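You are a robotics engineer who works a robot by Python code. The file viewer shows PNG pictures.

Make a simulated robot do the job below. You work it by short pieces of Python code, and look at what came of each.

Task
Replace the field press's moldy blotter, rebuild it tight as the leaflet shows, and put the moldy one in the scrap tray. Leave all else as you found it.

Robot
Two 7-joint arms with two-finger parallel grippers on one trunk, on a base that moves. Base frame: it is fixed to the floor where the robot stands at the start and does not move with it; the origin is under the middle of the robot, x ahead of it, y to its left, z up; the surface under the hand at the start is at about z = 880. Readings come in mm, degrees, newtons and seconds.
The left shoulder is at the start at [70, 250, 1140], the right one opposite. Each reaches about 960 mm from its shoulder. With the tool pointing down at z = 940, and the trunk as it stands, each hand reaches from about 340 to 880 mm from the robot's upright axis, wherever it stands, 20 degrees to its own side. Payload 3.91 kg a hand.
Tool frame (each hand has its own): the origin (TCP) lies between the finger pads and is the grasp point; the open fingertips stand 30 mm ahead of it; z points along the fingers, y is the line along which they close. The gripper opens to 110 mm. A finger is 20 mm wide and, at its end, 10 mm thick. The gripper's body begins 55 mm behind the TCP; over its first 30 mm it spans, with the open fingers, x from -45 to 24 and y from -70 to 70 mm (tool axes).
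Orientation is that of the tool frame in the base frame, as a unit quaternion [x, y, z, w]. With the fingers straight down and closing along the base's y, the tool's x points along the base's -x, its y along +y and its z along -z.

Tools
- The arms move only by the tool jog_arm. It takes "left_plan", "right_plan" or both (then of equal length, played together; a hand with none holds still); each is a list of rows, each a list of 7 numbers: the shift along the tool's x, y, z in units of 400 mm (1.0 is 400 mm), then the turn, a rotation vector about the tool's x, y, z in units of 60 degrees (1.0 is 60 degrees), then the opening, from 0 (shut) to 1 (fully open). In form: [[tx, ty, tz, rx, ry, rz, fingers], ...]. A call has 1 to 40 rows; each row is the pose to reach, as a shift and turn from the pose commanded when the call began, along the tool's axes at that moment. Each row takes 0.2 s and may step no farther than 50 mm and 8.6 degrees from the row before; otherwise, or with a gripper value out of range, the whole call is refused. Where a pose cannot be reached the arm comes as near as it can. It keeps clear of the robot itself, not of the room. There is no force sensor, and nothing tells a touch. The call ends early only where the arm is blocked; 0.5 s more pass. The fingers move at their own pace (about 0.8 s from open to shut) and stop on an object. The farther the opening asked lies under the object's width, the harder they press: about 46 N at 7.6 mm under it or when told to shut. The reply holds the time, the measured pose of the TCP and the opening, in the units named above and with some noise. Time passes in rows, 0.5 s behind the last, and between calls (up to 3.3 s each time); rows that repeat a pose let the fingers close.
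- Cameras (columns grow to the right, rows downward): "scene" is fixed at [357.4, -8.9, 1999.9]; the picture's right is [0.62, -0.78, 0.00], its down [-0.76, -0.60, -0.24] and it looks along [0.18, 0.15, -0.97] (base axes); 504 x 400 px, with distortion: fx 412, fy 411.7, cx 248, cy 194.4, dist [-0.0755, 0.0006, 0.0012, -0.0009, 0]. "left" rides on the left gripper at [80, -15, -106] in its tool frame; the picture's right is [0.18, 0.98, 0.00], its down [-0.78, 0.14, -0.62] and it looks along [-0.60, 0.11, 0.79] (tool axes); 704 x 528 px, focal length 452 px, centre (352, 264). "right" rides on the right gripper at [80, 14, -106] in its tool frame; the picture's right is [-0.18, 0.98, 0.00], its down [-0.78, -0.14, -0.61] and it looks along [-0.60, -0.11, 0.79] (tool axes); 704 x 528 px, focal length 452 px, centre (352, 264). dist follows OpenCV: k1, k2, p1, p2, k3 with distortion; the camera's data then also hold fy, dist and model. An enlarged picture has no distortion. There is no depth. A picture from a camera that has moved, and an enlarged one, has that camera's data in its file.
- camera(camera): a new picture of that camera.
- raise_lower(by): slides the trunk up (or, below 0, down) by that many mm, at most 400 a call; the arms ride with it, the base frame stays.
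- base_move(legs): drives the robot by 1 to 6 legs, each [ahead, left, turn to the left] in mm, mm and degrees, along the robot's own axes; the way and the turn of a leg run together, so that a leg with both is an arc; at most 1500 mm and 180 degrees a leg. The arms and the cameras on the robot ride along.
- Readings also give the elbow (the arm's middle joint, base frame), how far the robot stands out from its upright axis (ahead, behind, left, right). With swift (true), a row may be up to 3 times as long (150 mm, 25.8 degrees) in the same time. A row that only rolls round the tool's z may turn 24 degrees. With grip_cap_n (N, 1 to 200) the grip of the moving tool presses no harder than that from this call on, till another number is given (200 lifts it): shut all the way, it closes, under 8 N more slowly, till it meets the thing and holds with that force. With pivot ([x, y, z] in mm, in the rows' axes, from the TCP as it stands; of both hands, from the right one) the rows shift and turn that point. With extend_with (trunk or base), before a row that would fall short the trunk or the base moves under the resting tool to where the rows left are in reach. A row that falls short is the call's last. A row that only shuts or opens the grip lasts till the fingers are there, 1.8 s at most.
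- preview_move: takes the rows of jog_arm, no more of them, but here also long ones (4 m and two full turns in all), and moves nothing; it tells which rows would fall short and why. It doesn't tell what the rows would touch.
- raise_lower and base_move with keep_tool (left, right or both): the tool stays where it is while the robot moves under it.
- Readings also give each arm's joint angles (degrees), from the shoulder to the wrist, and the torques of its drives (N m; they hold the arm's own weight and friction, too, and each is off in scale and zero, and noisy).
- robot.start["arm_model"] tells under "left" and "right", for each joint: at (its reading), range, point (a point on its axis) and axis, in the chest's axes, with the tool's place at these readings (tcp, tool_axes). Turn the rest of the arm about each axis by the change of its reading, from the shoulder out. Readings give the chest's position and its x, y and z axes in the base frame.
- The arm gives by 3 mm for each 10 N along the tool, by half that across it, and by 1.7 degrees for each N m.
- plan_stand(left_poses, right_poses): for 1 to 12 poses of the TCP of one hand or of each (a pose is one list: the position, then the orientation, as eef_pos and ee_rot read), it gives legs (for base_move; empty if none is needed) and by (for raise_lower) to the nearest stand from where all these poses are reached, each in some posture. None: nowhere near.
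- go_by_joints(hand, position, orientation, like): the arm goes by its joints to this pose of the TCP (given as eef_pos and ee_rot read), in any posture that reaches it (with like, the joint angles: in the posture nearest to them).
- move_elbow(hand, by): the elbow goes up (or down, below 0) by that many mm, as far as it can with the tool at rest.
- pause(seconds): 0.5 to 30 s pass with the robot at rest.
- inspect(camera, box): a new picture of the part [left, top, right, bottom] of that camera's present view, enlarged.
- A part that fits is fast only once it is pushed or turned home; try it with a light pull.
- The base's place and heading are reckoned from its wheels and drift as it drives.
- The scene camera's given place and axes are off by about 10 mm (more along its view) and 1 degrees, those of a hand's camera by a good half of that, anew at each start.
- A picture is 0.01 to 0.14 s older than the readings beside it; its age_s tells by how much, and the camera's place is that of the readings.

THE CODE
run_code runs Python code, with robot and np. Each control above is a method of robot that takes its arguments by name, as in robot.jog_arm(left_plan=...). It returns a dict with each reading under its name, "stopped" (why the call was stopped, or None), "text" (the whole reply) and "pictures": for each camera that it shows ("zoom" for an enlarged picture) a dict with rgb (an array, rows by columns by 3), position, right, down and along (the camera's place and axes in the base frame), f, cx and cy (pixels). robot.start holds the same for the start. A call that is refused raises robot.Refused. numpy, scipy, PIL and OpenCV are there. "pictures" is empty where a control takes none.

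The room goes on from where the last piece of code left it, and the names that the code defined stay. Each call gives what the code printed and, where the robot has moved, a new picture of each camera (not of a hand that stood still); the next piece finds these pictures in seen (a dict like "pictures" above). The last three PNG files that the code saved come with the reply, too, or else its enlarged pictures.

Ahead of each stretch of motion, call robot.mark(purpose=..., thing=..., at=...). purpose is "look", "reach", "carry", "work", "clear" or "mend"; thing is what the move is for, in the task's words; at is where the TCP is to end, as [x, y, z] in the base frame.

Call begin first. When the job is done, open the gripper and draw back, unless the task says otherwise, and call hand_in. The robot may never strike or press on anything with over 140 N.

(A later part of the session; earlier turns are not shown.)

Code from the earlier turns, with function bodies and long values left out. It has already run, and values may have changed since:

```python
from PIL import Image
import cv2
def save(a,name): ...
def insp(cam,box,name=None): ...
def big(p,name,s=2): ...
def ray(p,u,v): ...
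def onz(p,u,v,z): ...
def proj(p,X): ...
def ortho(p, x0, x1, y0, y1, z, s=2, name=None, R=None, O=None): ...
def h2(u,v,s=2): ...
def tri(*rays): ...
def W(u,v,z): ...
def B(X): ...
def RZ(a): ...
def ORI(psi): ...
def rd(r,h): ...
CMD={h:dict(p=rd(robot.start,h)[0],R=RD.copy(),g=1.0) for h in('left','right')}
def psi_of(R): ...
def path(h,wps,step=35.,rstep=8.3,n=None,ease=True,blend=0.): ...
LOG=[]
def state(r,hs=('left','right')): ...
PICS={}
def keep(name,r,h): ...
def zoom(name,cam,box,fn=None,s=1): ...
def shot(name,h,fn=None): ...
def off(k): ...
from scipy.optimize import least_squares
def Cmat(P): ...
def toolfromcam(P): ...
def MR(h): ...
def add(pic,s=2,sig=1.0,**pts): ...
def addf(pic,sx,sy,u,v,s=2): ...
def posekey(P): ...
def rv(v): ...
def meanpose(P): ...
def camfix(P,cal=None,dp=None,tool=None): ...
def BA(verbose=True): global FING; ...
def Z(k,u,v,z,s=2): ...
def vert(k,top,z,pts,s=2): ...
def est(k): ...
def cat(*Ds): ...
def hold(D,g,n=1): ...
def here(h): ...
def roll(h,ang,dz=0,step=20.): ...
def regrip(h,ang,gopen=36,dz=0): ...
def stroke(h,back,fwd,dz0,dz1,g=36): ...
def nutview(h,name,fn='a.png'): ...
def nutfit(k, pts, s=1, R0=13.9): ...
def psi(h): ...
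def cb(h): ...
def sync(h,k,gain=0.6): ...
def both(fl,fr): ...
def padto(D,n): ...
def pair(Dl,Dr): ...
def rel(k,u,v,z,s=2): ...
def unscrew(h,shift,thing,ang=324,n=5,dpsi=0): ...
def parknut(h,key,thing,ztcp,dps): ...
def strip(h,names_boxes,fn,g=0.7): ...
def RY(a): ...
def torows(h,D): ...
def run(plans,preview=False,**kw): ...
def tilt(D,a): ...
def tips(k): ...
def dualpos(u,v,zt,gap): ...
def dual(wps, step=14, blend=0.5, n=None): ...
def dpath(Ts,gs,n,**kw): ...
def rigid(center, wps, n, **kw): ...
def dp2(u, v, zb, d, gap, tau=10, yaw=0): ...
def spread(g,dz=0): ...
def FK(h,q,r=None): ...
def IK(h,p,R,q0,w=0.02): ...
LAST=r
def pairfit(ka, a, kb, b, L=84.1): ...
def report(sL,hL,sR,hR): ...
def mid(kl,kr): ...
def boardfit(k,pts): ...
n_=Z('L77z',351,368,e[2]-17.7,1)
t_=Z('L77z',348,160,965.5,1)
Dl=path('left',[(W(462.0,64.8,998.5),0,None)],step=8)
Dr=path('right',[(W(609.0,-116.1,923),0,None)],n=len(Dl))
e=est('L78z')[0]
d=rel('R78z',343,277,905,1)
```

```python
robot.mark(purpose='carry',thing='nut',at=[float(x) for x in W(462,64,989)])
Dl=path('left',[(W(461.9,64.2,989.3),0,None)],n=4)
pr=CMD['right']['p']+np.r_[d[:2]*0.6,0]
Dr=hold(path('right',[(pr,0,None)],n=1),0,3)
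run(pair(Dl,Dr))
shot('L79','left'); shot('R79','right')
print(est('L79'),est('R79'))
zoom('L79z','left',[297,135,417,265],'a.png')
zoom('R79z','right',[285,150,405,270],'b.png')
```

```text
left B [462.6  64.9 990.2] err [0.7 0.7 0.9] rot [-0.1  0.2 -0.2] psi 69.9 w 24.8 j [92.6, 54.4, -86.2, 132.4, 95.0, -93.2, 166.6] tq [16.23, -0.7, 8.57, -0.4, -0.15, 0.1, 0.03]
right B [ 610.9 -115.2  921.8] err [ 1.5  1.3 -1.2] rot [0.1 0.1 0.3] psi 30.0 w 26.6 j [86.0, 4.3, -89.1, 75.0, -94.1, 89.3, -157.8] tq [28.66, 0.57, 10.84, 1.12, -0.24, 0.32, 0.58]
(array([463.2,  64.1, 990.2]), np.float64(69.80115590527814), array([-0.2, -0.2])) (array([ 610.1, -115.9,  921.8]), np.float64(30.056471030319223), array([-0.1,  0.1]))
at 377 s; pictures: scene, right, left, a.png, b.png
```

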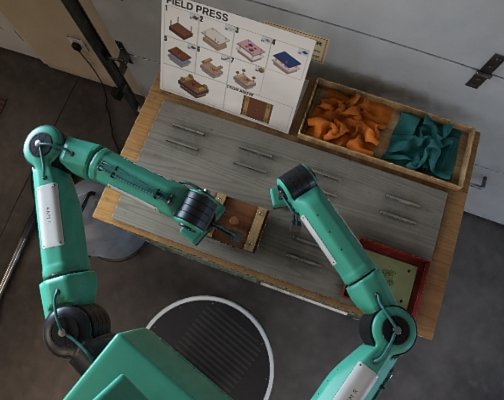

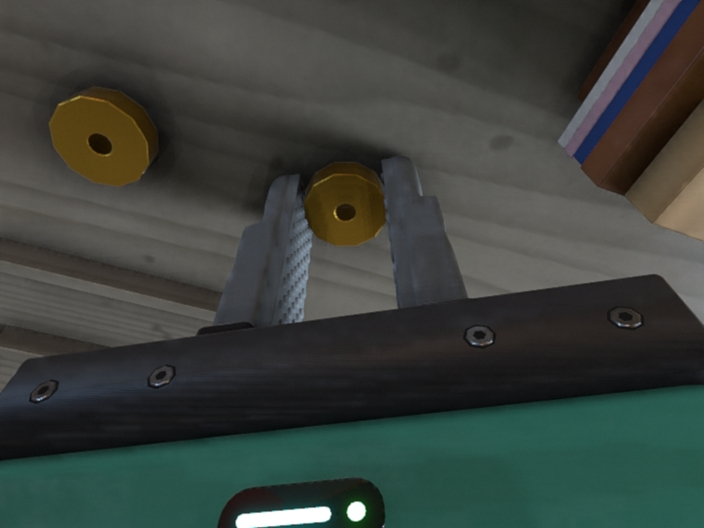

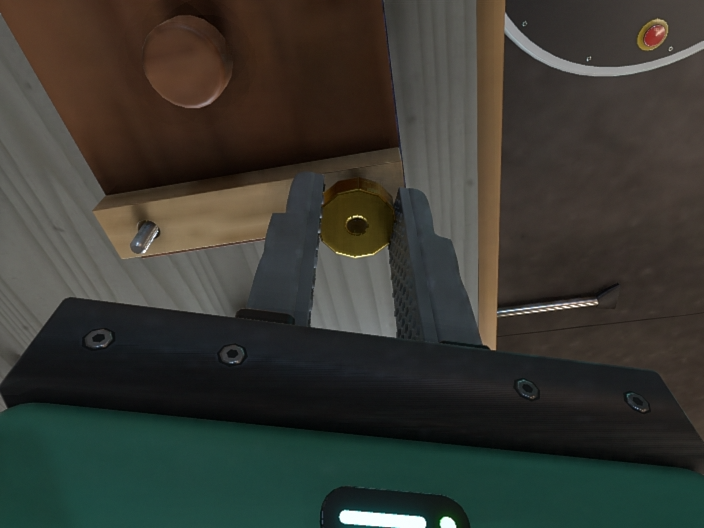

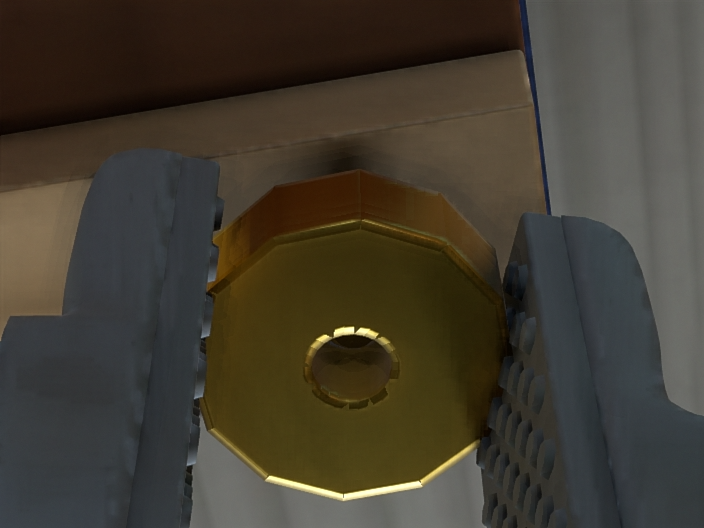

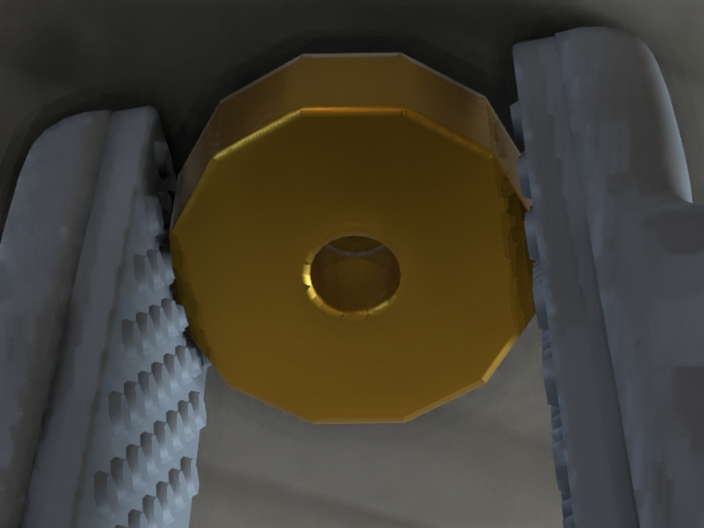

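```python
robot.mark(purpose='work',thing='nut',at=[float(x) for x in W(462,64.5,987.5)])
D=roll('left',-324,-2.0,22)
print(D.shape, D[:2], D[-1])
run({'left':D})
shot('L80','left'); print(est('L80'))
zoom('L80z','left',[297,135,417,265],'a.png')
```

```text
(16, 5) [[417.7 207.4 989.2 -10.8   0. ]
 [417.7 207.4 989.1 -32.4   0. ]] [ 417.7  207.4  987.3 -324.     0. ]
left B [463.   63.5 988.3] err [ 1.1 -0.7  1. ] rot [-0.2  0.  -0.1] psi 106.0 w 24.8 j [88.6, 54.0, -81.0, 132.4, 94.5, -96.3, -157.1] tq [16.22, 0.68, 9.46, -0.4, -0.3, 0.21, -0.05]
(array([462.4,  64. , 987.4]), np.float64(105.81625951273188), array([ 0. , -0.2]))
at 381 s; pictures: scene, left, a.png
```

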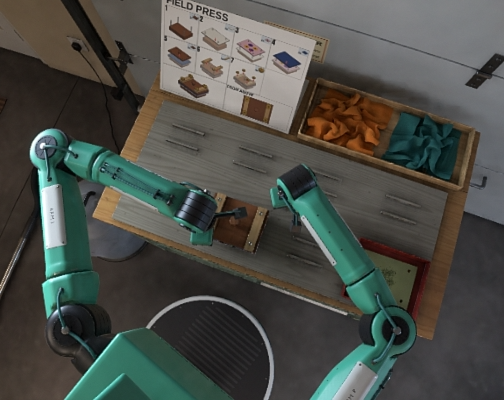

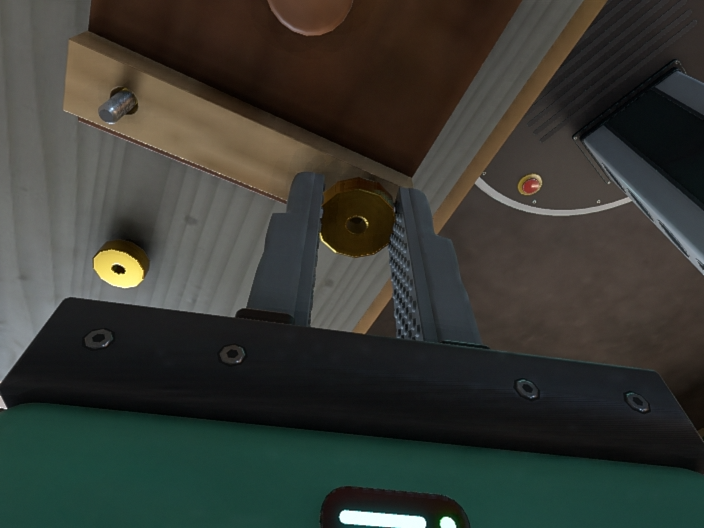

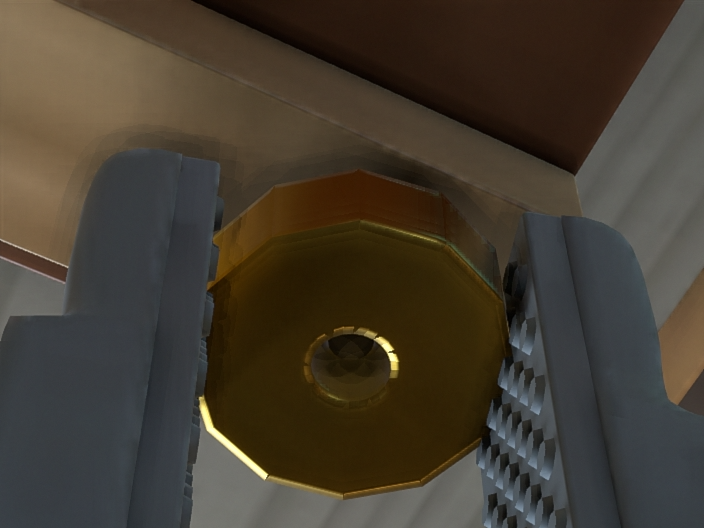

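```python
D=stroke('left',300,-309,0,-0.9)
print(np.array([np.r_[B(r[:3]),r[3:]] for r in D]))
```

```text
[[461.9  64.2 987.3   0.    0.3]
 [461.9  64.2 987.3  10.7   0.3]
 [461.9  64.2 987.3  32.1   0.3]
 [461.9  64.2 987.3  53.6   0.3]
 [461.9  64.2 987.3  75.    0.3]
 [461.9  64.2 987.3  96.4   0.3]
 [461.9  64.2 987.3 117.9   0.3]
 [461.9  64.2 987.3 139.3   0.3]
 [461.9  64.2 987.3 160.7   0.3]
 [461.9  64.2 987.3 182.1   0.3]
 [461.9  64.2 987.3 203.6   0.3]
 [461.9  64.2 987.3 225.    0.3]
 [461.9  64.2 987.3 246.4   0.3]
 [461.9  64.2 987.3 267.9   0.3]
 [461.9  64.2 987.3 289.3   0.3]
 [461.9  64.2 987.3 300.    0.3]
 [461.9  64.2 987.3 300.    0. ]
 [461.9  64.2 987.3 289.    0. ]
 [461.9  64.2 987.2 266.9   0. ]
 [461.9  64.2 987.1 244.8   0. ]
 [461.9  64.2 987.1 222.8   0. ]
 [461.9  64.2 987.  200.7   0. ]
 [461.9  64.2 986.9 178.6   0. ]
 [461.9  64.2 986.9 156.5   0. ]
 [461.9  64.2 986.8 134.5   0. ]
 [461.9  64.2 986.8 112.4   0. ]
 [461.9  64.2 986.7  90.3   0. ]
 [461.9  64.2 986.6  68.2   0. ]
 [461.9  64.2 986.6  46.2   0. ]
 [461.9  64.2 986.5  24.1   0. ]
 [461.9  64.2 986.4   2.    0. ]
 [461.9  64.2 986.4  -9.    0. ]]
at 381 s; pictures: none, as the robot has not moved
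```

```python
run({'left':stroke('left',300,-309,0,-0.8)})
for i in range(2):
    run({'left':stroke('left',330,-330,0,-0.9)})
    print(LAST['stopped'])
shot('L81','left'); print(est('L81'))
zoom('L81z','left',[297,135,417,265],'a.png')
```

```text
left B [461.4  62.4 987.8] err [-0.5 -1.8  1.3] rot [0.1 0.1 0. ] psi 97.1 w 26.4 j [86.0, 53.7, -79.7, 132.4, 92.9, -97.1, -165.8] tq [16.17, -0.34, 9.48, -0.54, -0.43, 0.53, -0.01]
left B [461.9  64.  986. ] err [-0.  -0.2  0.4] rot [-0.1 -0.1 -0.2] psi 96.8 w 25.0 j [86.8, 53.9, -80.3, 132.5, 93.1, -96.5, -166.2] tq [15.97, -0.09, 9.3, -0.85, -0.3, 0.66, -0.01]
None
left B [461.9  63.  986. ] err [-0.  -1.2  1.3] rot [-0.1  0.1 -0.1] psi 97.0 w 26.4 j [86.7, 54.1, -80.5, 132.5, 93.0, -96.2, -166.1] tq [15.33, 0.29, 8.8, 1.14, 0.49, 0.28, -0.01]
None
(array([462.3,  63.8, 985.6]), np.float64(96.90213922992766), array([-0.1, -0.2]))
at 405 s; pictures: scene, left, a.png
```

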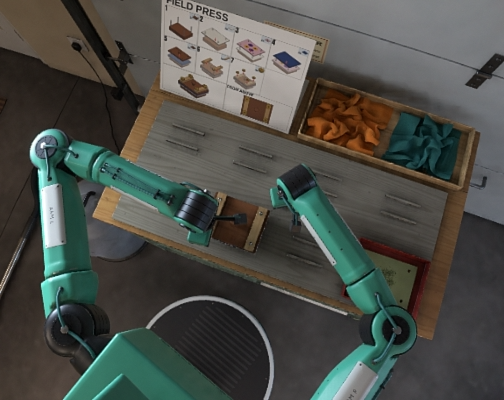

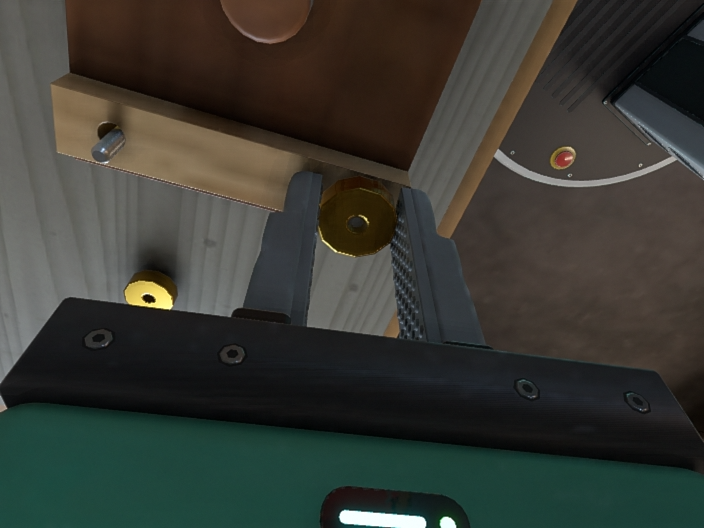

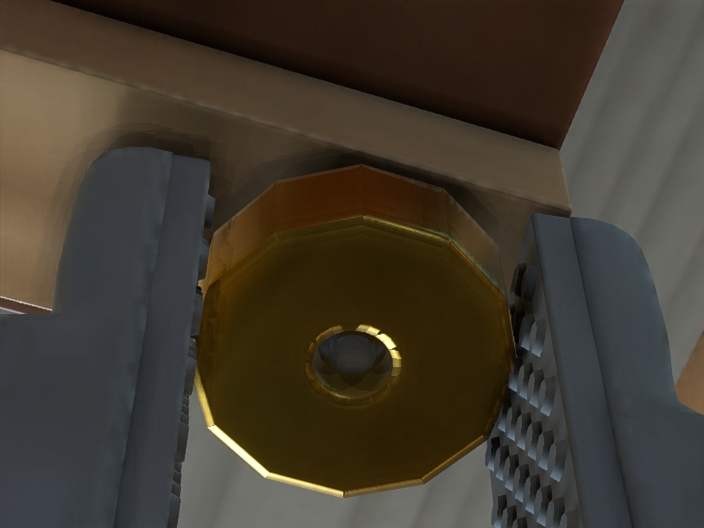

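```python
run({'left':stroke('left',330,-330,0,-0.7)},grip_cap_n=200)
print(LAST['stopped'])
shot('L82','left'); print(est('L82'))
zoom('L82z','left',[312,185,402,255],'a.png')
```

```text
left B [461.3  66.5 984.6] err [-0.6  2.3  0.6] rot [ 0.2 -0.   0.2] psi 97.2 w 0.0 j [87.6, 54.1, -81.0, 132.5, 93.5, -96.4, -165.9] tq [16.38, -2.55, 9.63, -0.58, -0.31, 2.31, -0.11]
None
(array([461.9,  67. , 984.9]), np.float64(97.09973398652956), array([0. , 0.1]))
at 413 s; pictures: scene, left, a.png
```

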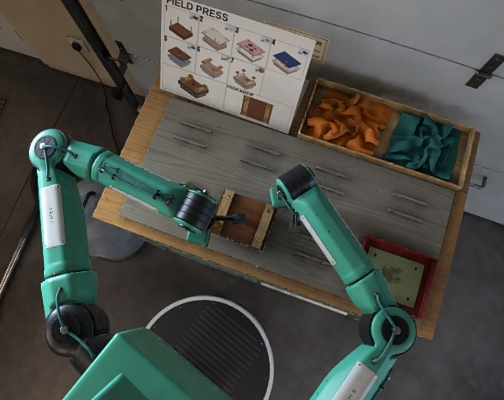

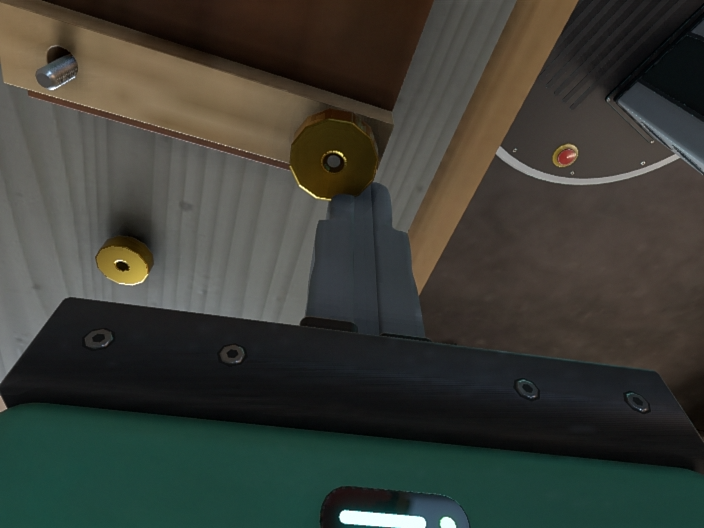

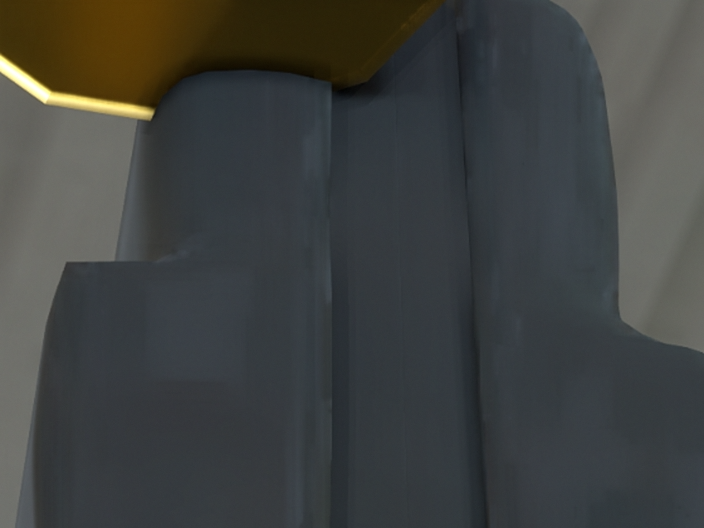

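```python
print(LAST['text'])
shot('S82','scene')
print([k for k in PICS if k.startswith('S')])
zoom('S82a','scene',[80,0,480,340],'a.png')
shot('R82','right','c.png')
im0=robot.start['pictures']['scene']['rgb']; im1=PICS['S82']['rgb']
bl=np.dstack([cv2.cvtColor(im0,cv2.COLOR_RGB2GRAY),cv2.cvtColor(im1,cv2.COLOR_RGB2GRAY),cv2.cvtColor(im1,cv2.COLOR_RGB2GRAY)])
Image.fromarray(cv2.resize(bl[0:350,70:490],None,fx=2.5,fy=2.5,interpolation=cv2.INTER_CUBIC)).save('b.png')
```

```text
time_s: 412.9
left_eef_pos: [416.4, 209.4, 984.6]
left_ee_rot: [0.847, -0.532, -0.001, -0.001]
left_gripper_width: 0.0
left_joint angles: [87.6, 54.1, -81.0, 132.5, 93.5, -96.4, -165.9]
left_joint torques: [16.38, -2.55, 9.63, -0.58, -0.31, 2.31, -0.11]
left_elbow: [320.4, 560.8, 1137.2]
right_eef_pos: [613.9, 85.0, 921.7]
right_ee_rot: [-0.411, 0.912, -0.001, 0.0]
right_gripper_width: 26.5
right_joint angles: [86.3, 4.4, -89.1, 75.1, -93.8, 89.4, -157.9]
right_joint torques: [28.89, 1.75, 10.86, 1.18, -0.16, 0.42, 0.58]
right_elbow: [469.3, -260.3, 1119.4]
left joints allow a turn about the tool's z of: [0.0, -340.0]
trunk travel left (down, up): [-578.0, 362.0]
robot x, y, heading: [-3.6, 4.2, -0.1]
stands out: [672.0, 290.0, 638.0, 324.0]
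chest position: [3.4, 2.3, 1142.9]
chest axes: [[1.0, 0.0001, -0.0032], [-0.0002, 1.0, -0.0027], [0.0032, 0.0027, 1.0]]
['S0', 'S1a', 'S3a', 'S5', 'S6', 'S7', 'S8', 'S9', 'S10', 'S11', 'S12', 'S13', 'S14', 'S15', 'S69', 'S71', 'S72', 'S82']
at 413 s; pictures: a.png, c.png, b.png
```

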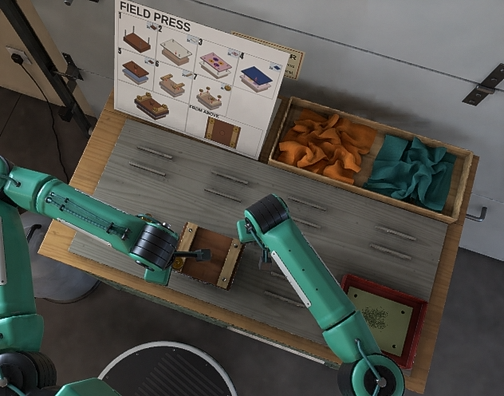

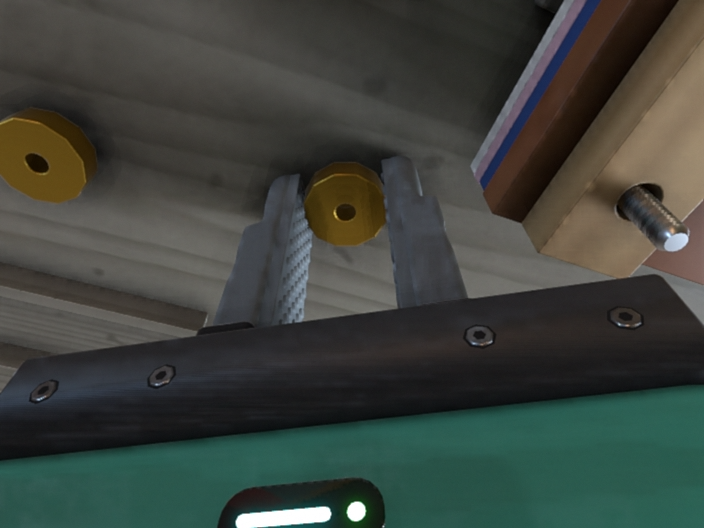

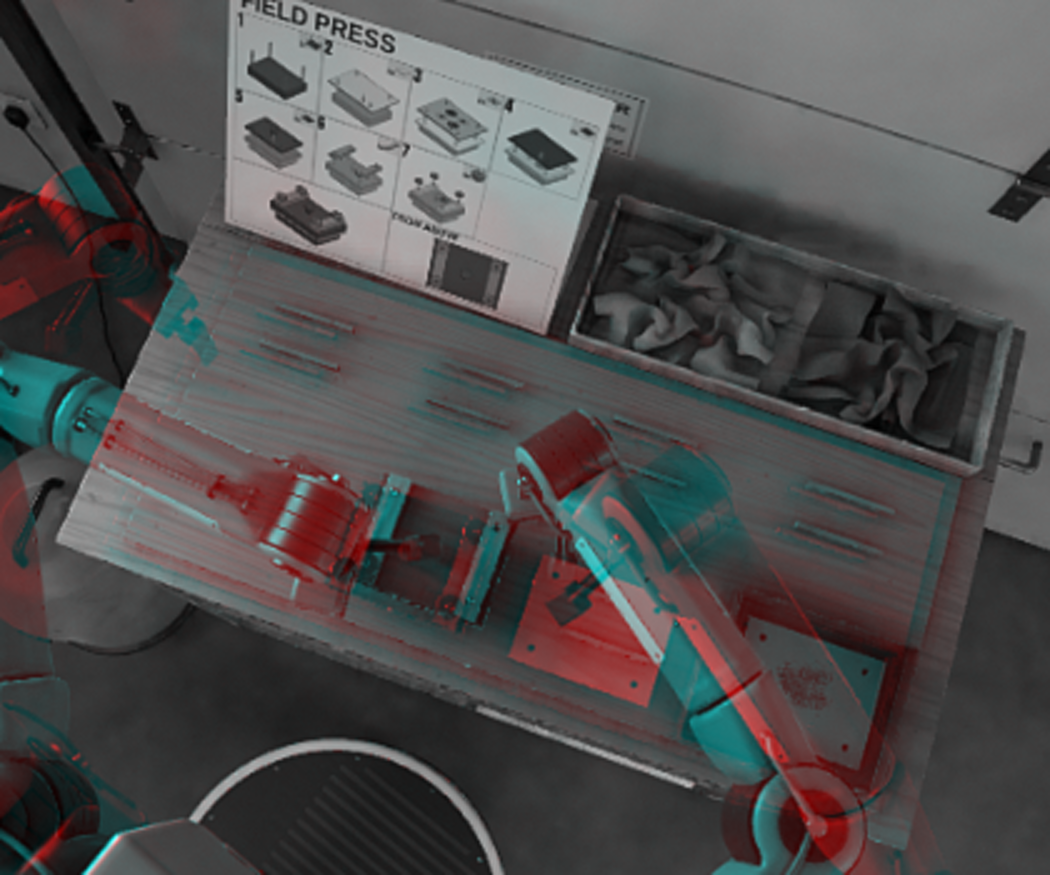

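```python
zoom('L82n','left',[279,105,389,215],'a.png')
zoom('L82s','left',[10,25,120,135],'b.png')
zoom('R82s','right',[594,160,704,270],'c.png')
print(PICS['L82n']['f'])
```

```text
2170.9
at 413 s; pictures: a.png, b.png, c.png
```

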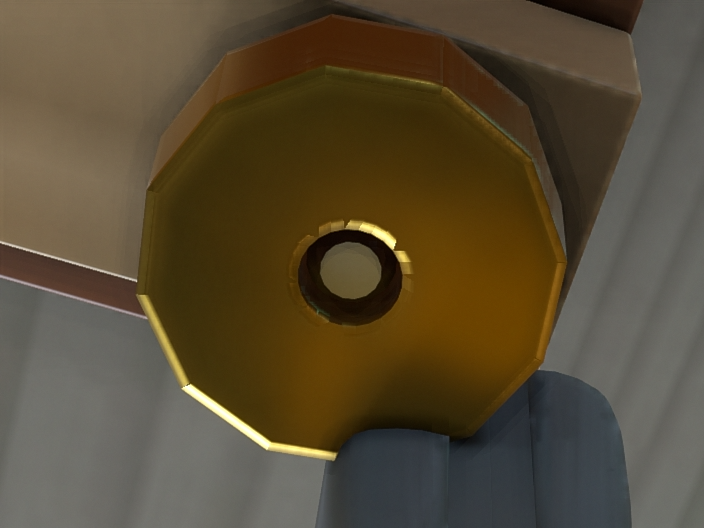

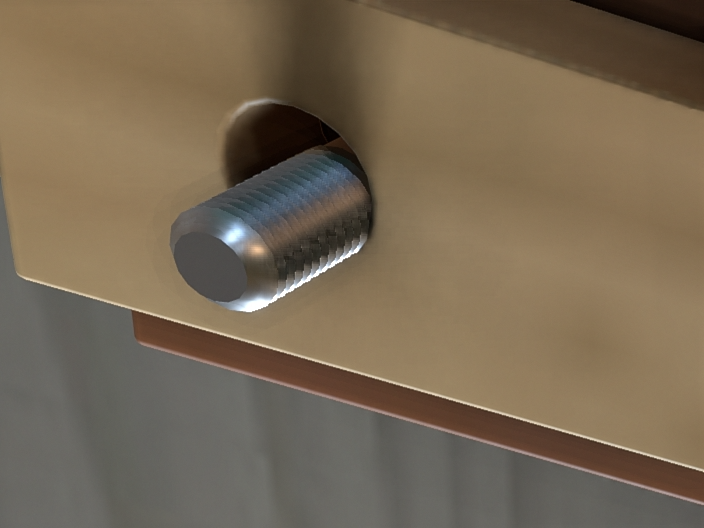

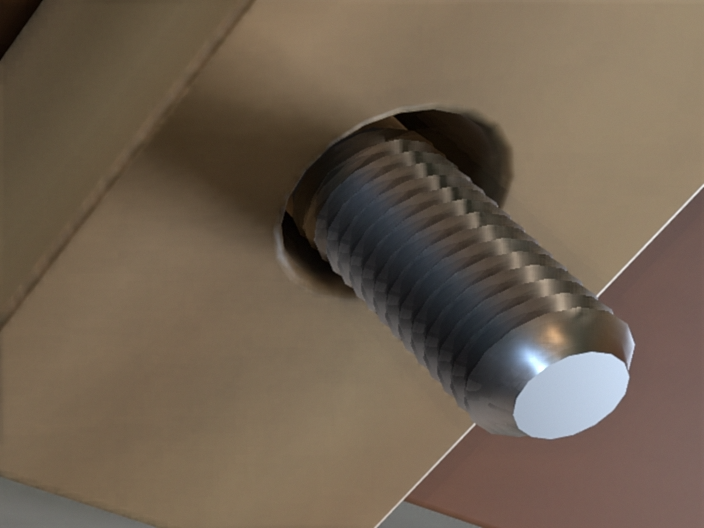

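```python
def gonfit(k,pts,idx,R=13.9):
    # pts: top-face vertices, idx: their index round the 12-gon (clockwise in the picture)
    def res(x):
        r=[]
        for (a,b),i in zip(pts,idx):
            P=Z(k,a,b,x[2],1)
            th=np.radians(x[3]-30*i)
            r+= [P[0]-x[0]-R*np.cos(th),P[1]-x[1]-R*np.sin(th)]
        return r
    c=np.mean([Z(k,a,b,967,1) for a,b in pts],0); P0=Z(k,*pts[0],967,1)-c
    s=least_squares(res,[c[0],c[1],967,np.degrees(np.arctan2(P0[1],P0[0]))+30*idx[0]])
    return s.x,np.abs(s.fun).max()
np.set_printoptions(precision=2)
print(gonfit('L82n',[(326,67),(442,85),(531,158),(566,263),(541,363),(270,449),(183,387),(139,295),(147,192),(215,104)],[0,1,2,3,4,7,8,9,10,11]))
print('FL',Z('L82n',351,270,965.5,1),'BL',Z('L82s',210,266,965.5,1),'BR',Z('R82s',571,395,965.5,1))
print(gonfit('L81z',[(361,216),(449,235),(506,291),(487,438),(425,481),(344,497),(267,477),(209,426),(213,283),(275,232)],[0,1,2,4,5,6,7,8,10,11]),est('L81z'))
print(gonfit('L80z',[(360,220),(446,240),(502,297),(480,441),(421,487),(344,499),(266,479),(208,429),(213,288),(274,235)],[0,1,2,4,5,6,7,8,10,11]),est('L80z'))
print([k for k in PICS if k[0]=='L'][:40])
```

```text
(array([475.84,  47.71, 967.79, -67.89]), np.float64(0.18071440867685729))
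FL [475.75  48.22 965.5 ] BL [560.45  48.96 965.5 ] BR [560.2  -68.29 965.5 ]
(array([462.49,  63.43, 969.03, -75.5 ]), np.float64(0.4201668396399292)) (array([462.29,  63.83, 985.59]), np.float64(96.90213922992766), array([-0.09, -0.17]))
(array([462.41,  64.65, 969.89, -66.84]), np.float64(0.37476795684108133)) (array([462.41,  64.02, 987.42]), np.float64(105.81625951273188), array([ 0.04, -0.16]))
['L0', 'L1', 'L1a', 'L1b', 'L2', 'L2a', 'L2b', 'L3', 'L3a', 'L4z', 'L5', 'L5a', 'L6', 'L6a', 'L7z', 'L8', 'L9', 'L10', 'L11', 'L12', 'L13', 'L13a', 'L13b', 'L13c', 'L13d', 'L14', 'L14a', 'L15', 'L15a', 'L15b', 'L16', 'L16a', 'L17', 'L18', 'L18a', 'L19', 'L20', 'L21', 'L22', 'L22a']
at 413 s; pictures: none, as the robot has not moved
```

```python
ims=[]
for k in ['L1a','L1b','L2a','L2b','L3a','L4z','L5a','L6a']:
    im=PICS[k]['rgb'].copy(); im=cv2.resize(im,(352,264)); cv2.putText(im,k,(5,20),0,0.7,(255,255,0),2); ims.append(im)
    print(k,PICS[k]['f'],est(k)[0],est(k)[1])
Image.fromarray(np.vstack([np.hstack(ims[:4]),np.hstack(ims[4:])])).save('a.png')
for i,e in enumerate(LOG[:30]):
    print(i,e.get('time_s'),e.get('left_gripper_width'),e['left_joint torques'][6],e['left_joint angles'][6],'|',e.get('right_gripper_width'),e['right_joint torques'][6],e['right_joint angles'][6])
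```

```text
L1a 1326.6 [ 539.02  173.9  1066.12] -99.92789775126471
L1b 918.4 [ 539.02  173.9  1066.12] -99.92789775126471
L2a 936.4 [ 494.58  108.81 1044.98] -180.14298258129242
L2b 936.4 [ 494.58  108.81 1044.98] -180.14298258129242
L3a 1326.6 [ 462.92   64.47 1004.09] 118.15896116998567
L4z 3183.9 [463.88  65.06 993.56] 64.95057249825763
L5a 1326.6 [476.01 183.78 921.73] 14.970837473476841
L6a 1326.6 [ 547.52   65.91 1004.82] 122.8032984497753
0 3.1 110.1 -0.06 19.5 | 92.8 0.6 -31.1
1 6.4 110.1 -0.04 19.6 | 72.1 0.53 63.5
2 9.6 110.1 -0.02 19.6 | 50.1 0.51 155.8
3 11.0 110.1 -0.03 19.6 | 43.9 0.57 147.8
4 12.4 110.1 -0.06 19.6 | 25.6 0.6 148.0
5 14.6 110.1 -0.02 19.7 | 25.3 0.59 60.5
6 17.9 110.1 -0.01 19.6 | 25.3 0.61 -147.6
7 22.3 110.1 -0.04 19.6 | 26.5 0.56 148.3
8 25.7 110.1 -0.04 19.5 | 26.5 0.58 -147.9
9 33.5 110.1 0.0 19.6 | 26.4 0.56 -162.9
10 41.5 110.1 0.02 19.6 | 25.3 0.55 -163.1
11 49.6 110.1 -0.06 19.6 | 26.5 0.6 -162.8
12 57.6 110.1 -0.01 19.6 | 26.5 0.57 -163.1
13 58.4 110.1 0.01 19.6 | 26.5 0.62 -163.0
14 60.1 110.1 -0.05 19.6 | 26.5 0.53 -172.3
15 62.6 110.1 -0.01 19.7 | 26.5 0.62 -133.3
16 63.5 110.1 0.04 19.6 | 40.3 0.6 -133.4
17 67.4 110.1 -0.04 19.6 | 40.4 0.57 160.7
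18 68.9 110.1 -0.03 19.6 | 26.5 0.54 160.7
19 72.5 110.1 -0.05 19.6 | 26.5 0.55 -159.5
20 80.3 110.1 -0.05 19.6 | 26.1 0.55 -159.6
21 88.3 110.1 0.01 19.6 | 24.9 0.54 -159.5
22 96.3 110.1 -0.03 19.7 | 25.0 0.55 -159.7
23 104.3 110.1 -0.01 19.6 | 24.9 0.55 -160.0
24 112.1 110.1 -0.02 19.7 | 25.0 0.59 -159.5
25 112.7 110.1 -0.04 19.7 | 25.0 0.57 -159.4
26 115.6 110.1 -0.02 19.7 | 39.9 0.57 -127.6
27 117.7 110.1 0.05 19.6 | 39.9 0.51 -108.5
28 119.2 110.1 -0.03 19.6 | 22.8 0.6 -108.7
29 120.5 110.1 0.01 19.6 | 22.8 0.56 -108.6
at 413 s; pictures: a.png
```

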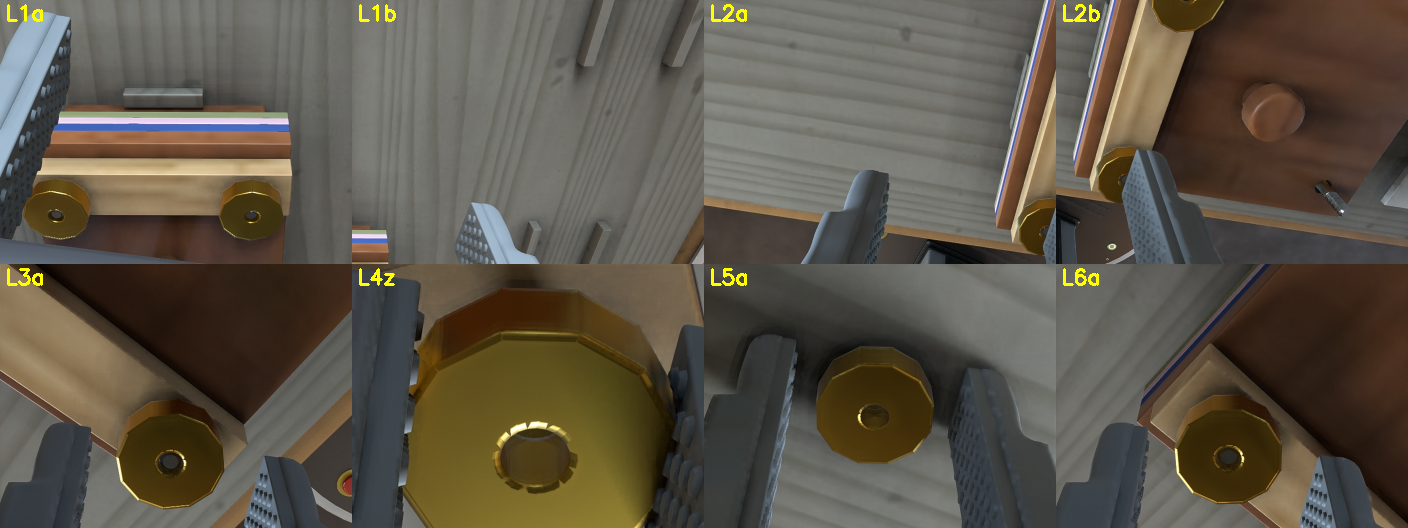

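```python
im=PICS['L3a']['rgb'][250:510,200:480]
Image.fromarray(cv2.resize(im,None,fx=3,fy=3,interpolation=cv2.INTER_CUBIC)).save('a.png')
im=PICS['L82n']['rgb'][195:355,270:430]
Image.fromarray(cv2.resize((255*(im/255.)**0.6).astype(np.uint8),None,fx=4,fy=4,interpolation=cv2.INTER_CUBIC)).save('b.png')
im=PICS['L3a']['rgb'][345:445,290:390]
Image.fromarray(cv2.resize((255*(im/255.)**0.6).astype(np.uint8),None,fx=7,fy=7,interpolation=cv2.INTER_CUBIC)).save('c.png')
```

```text
at 413 s; pictures: a.png, b.png, c.png
```

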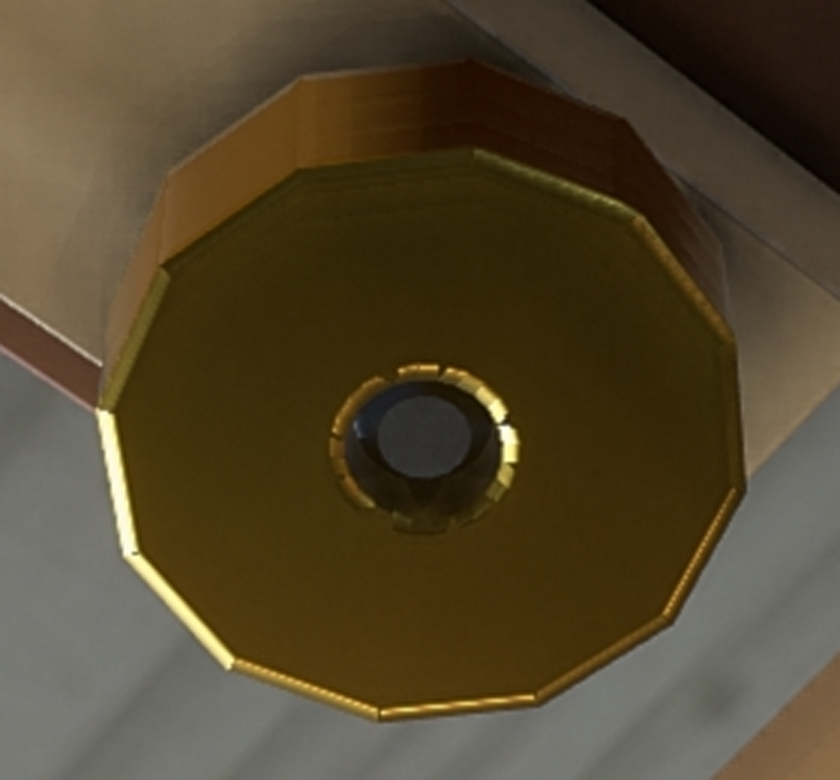

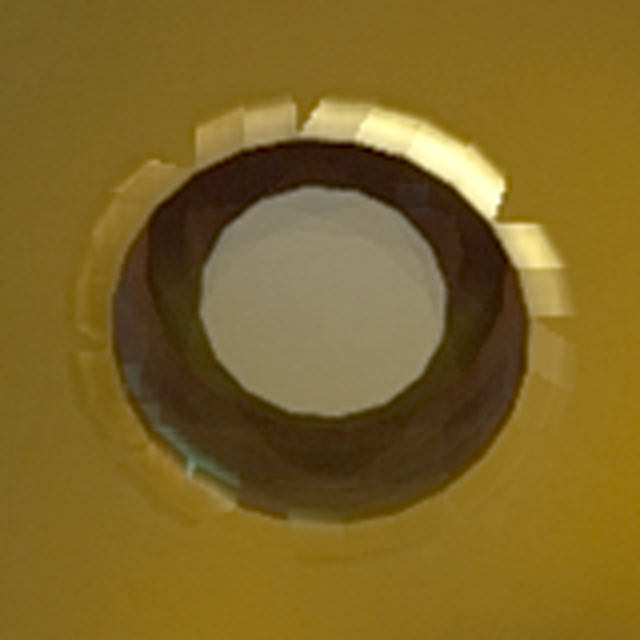

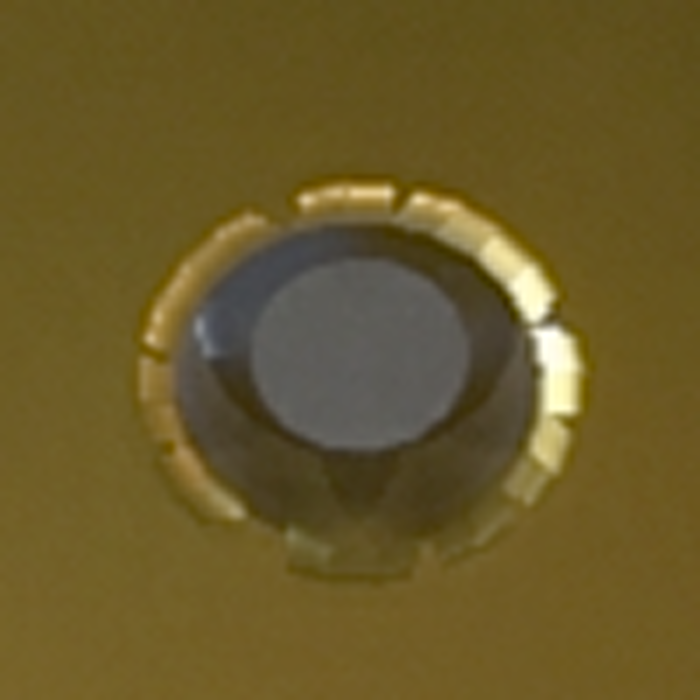

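```python
def crop(k,cx,cy,r,out=450,g=0.55):
    im=PICS[k]['rgb'][cy-r:cy+r,cx-r:cx+r]
    im=cv2.resize((255*(im/255.)**g).astype(np.uint8),(out,out),interpolation=cv2.INTER_CUBIC); cv2.putText(im,k+' psi %.0f'%est(k)[1],(5,20),0,0.7,(255,0,0),2); return im
Image.fromarray(np.vstack([np.hstack([crop('L3a',341,400,42),crop('L79z',351,368,66),crop('L80z',351,368,66)]),np.hstack([crop('L81z',353,366,66),crop('L82n',350,277,82),crop('L74z',351,280,72)])])).save('a.png')
```

```text
at 413 s; pictures: a.png
```

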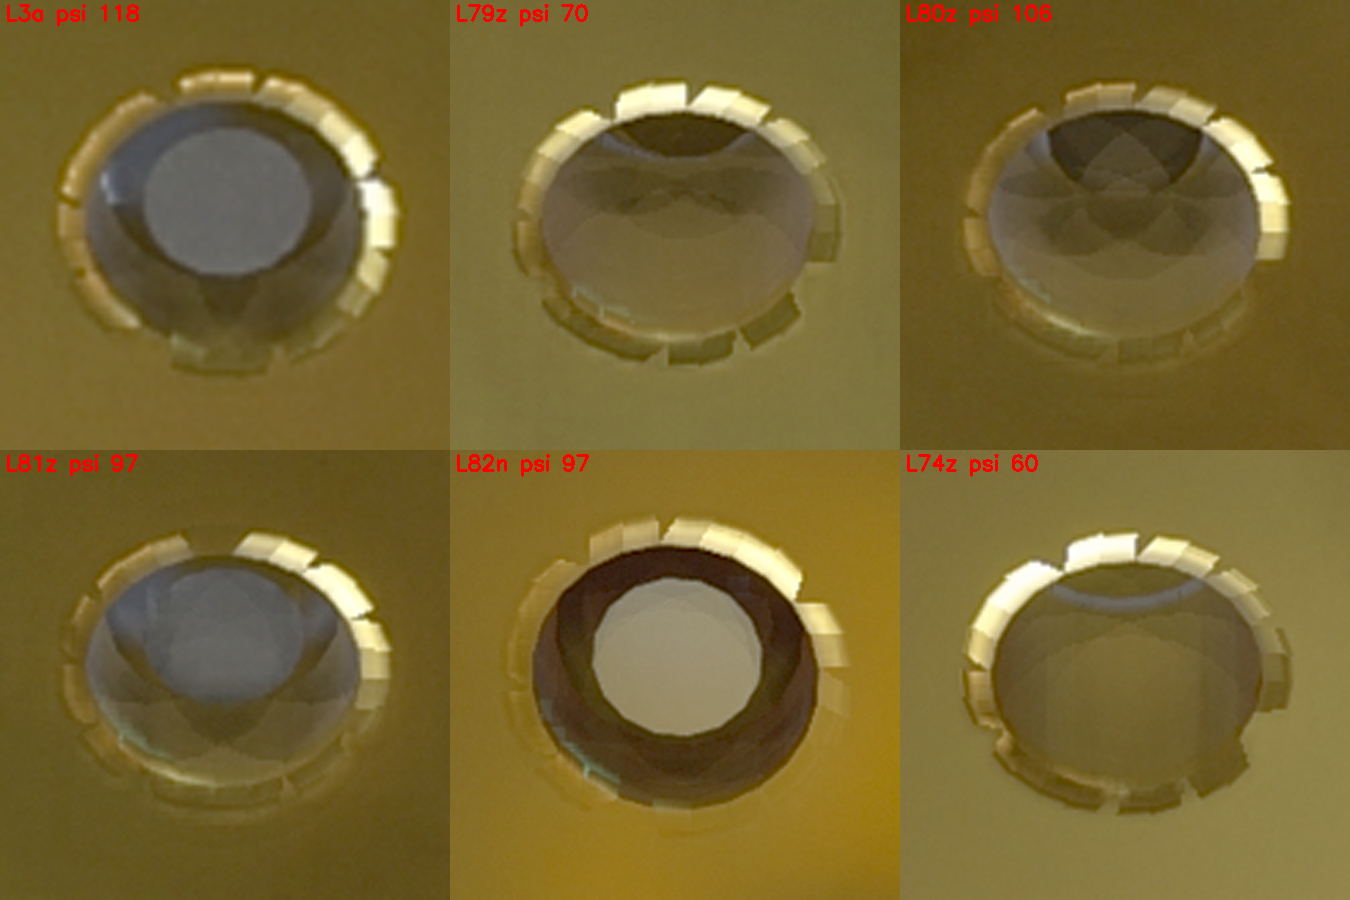

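```python
robot.mark(purpose='mend',thing='work board under the press',at=[float(x) for x in W(475.7,48.3,985)])
run({'left':path('left',[(None,0,40)],n=1)})
Dl=path('left',[(W(475.5,48.3,984.5),0,None)],step=10)
Dr=path('right',[(W(625,-135,965),0,None)],n=len(Dl)+1)
Dr=path('right',[(W(609.6,-116.5,940),0,None),(W(615,-125,975),0,None)],n=len(Dl)+1)
run(pair(Dl,Dr))
shot('L83','left'); shot('R83','right'); print(est('L83'),est('R83'))
zoom('L83z','left',[297,160,417,280],'a.png')
```

```text
left B [461.9  65.6 984.1] err [-0.   1.4  0.1] rot [ 0.4  0.3 -0.1] psi 97.0 w 39.6 j [87.6, 53.9, -81.1, 132.3, 93.7, -96.5, -166.1] tq [16.79, -1.28, 9.11, -0.63, -0.63, 1.11, -0.04]
left B [476.6  51.3 986.3] err [1.1 3.  1.8] rot [1.  0.2 0.3] psi 97.3 w 39.8 j [87.6, 51.2, -81.3, 129.0, 93.2, -97.3, -166.3] tq [18.07, -3.68, 10.15, -0.43, -0.75, 2.86, -0.23]
right B [ 615.6 -123.2  974.3] err [ 0.6  1.8 -0.7] rot [0.1 0.  0.3] psi 30.0 w 26.5 j [90.2, 4.7, -86.6, 74.0, -90.7, 93.1, -159.2] tq [29.55, 0.97, 10.68, 1.12, -0.26, 0.37, 0.62]
(array([476.28,  51.36, 985.  ]), np.float64(97.20419509106303), array([-0.25,  0.93])) (array([ 615.35, -123.01,  973.85]), np.float64(30.096042843831682), array([-0.03,  0.13]))
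at 415 s; pictures: scene, right, left, a.png
```

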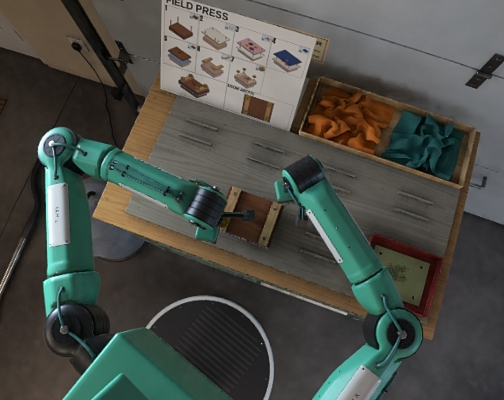

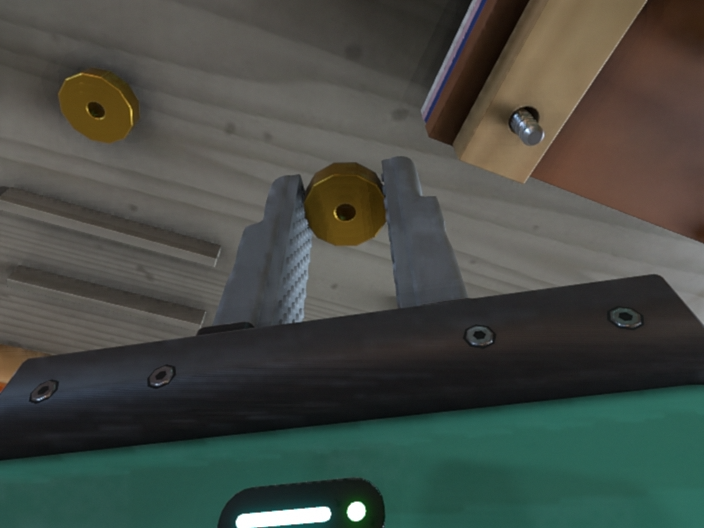

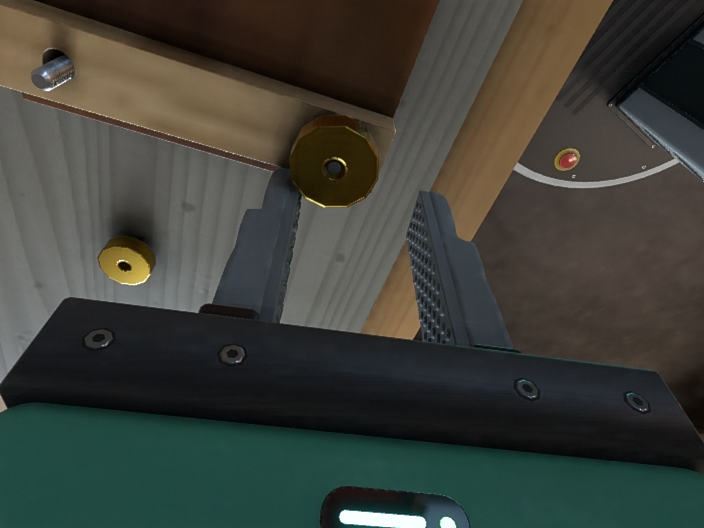

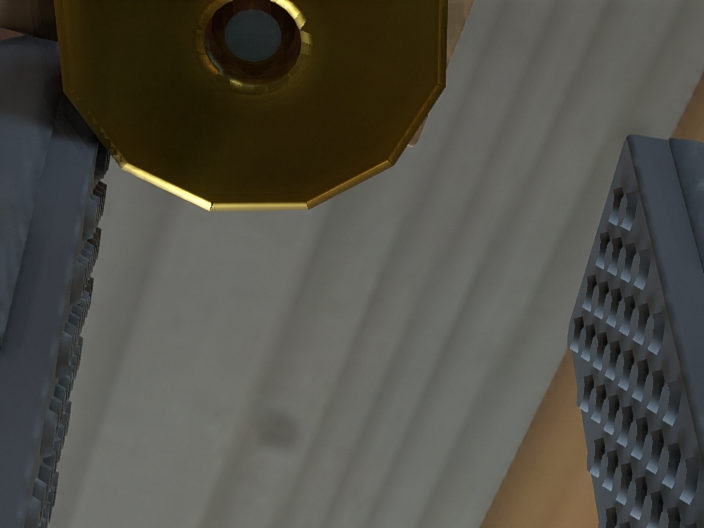

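```python
zoom('L83n','left',[279,110,389,220],'a.png')
print(Z('L83',334,168,965.5,1),Z('L83',40,79,965.5,1),Z('R83',536,136,965.5,1), rel('L83',334,168,965.5,1))
shot('S83','scene')
im1=PICS['S83']['rgb']
bl=np.dstack([cv2.cvtColor(im0,cv2.COLOR_RGB2GRAY),cv2.cvtColor(im1,cv2.COLOR_RGB2GRAY),cv2.cvtColor(im1,cv2.COLOR_RGB2GRAY)])
Image.fromarray(cv2.resize(bl[0:350,70:490],None,fx=2.5,fy=2.5,interpolation=cv2.INTER_CUBIC)).save('b.png')
zoom('S83a','scene',[130,40,480,320],'c.png')
```

```text
[489.23  35.12 965.5 ] [575.27  33.49 965.5 ] [570.36 -83.34 965.5 ] [ 17.44 -11.29 -19.5 ]
at 415 s; pictures: a.png, b.png, c.png
```

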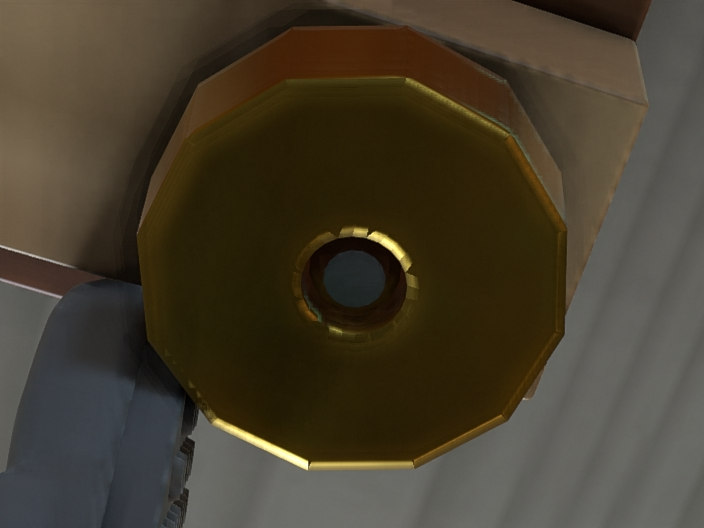

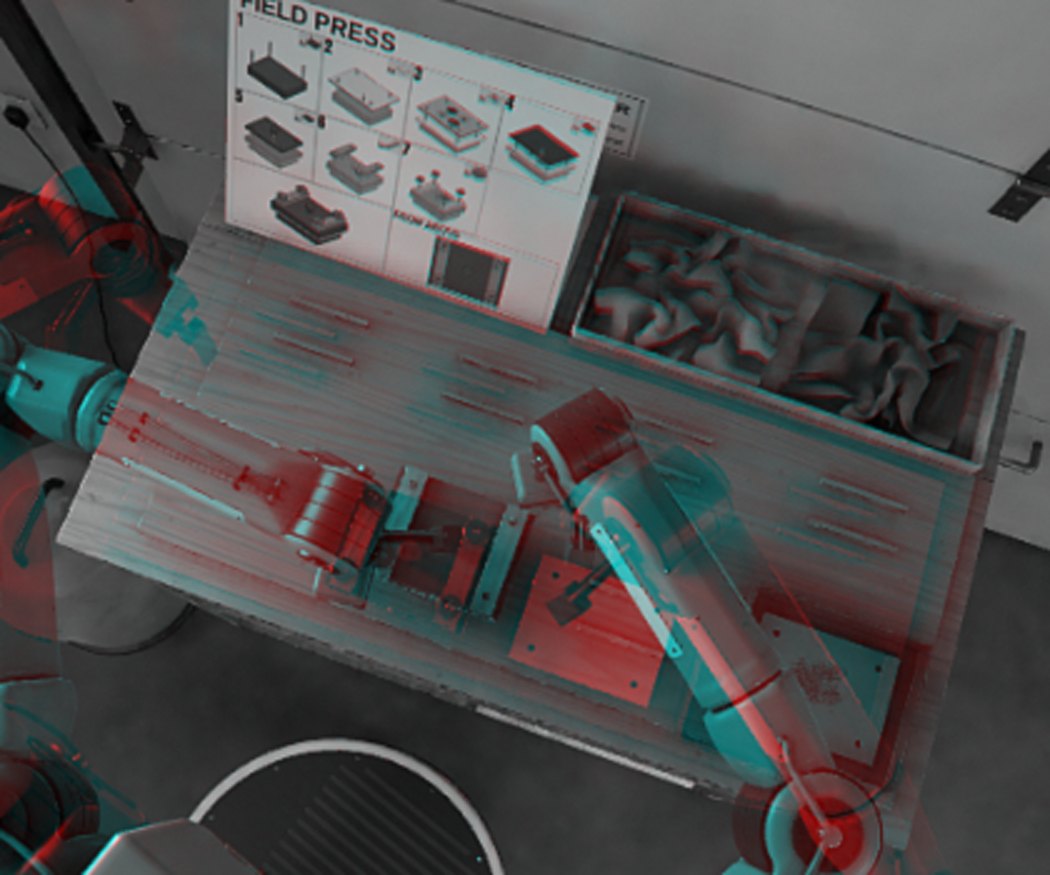

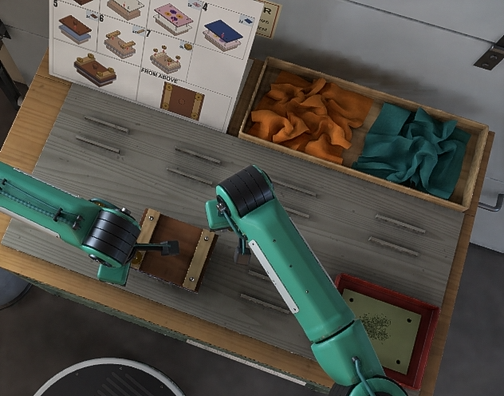

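```python
run({'left':path('left',[(None,0,76)],n=1)})
shot('L84','left'); print(est('L84'))
zoom('L84n','left',[279,120,389,230],'a.png')
```

```text
left B [476.   48.  984.7] err [ 0.5 -0.3  0.2] rot [-0.  -0.2  0.2] psi 97.2 w 76.1 j [87.5, 51.4, -81.1, 129.3, 92.9, -96.4, -166.3] tq [16.57, 0.6, 9.07, 0.25, -0.06, 0.19, -0.06]
(array([476.43,  47.86, 984.29]), np.float64(97.1342402535039), array([ 0.09, -0.05]))
at 416 s; pictures: scene, left, a.png
```

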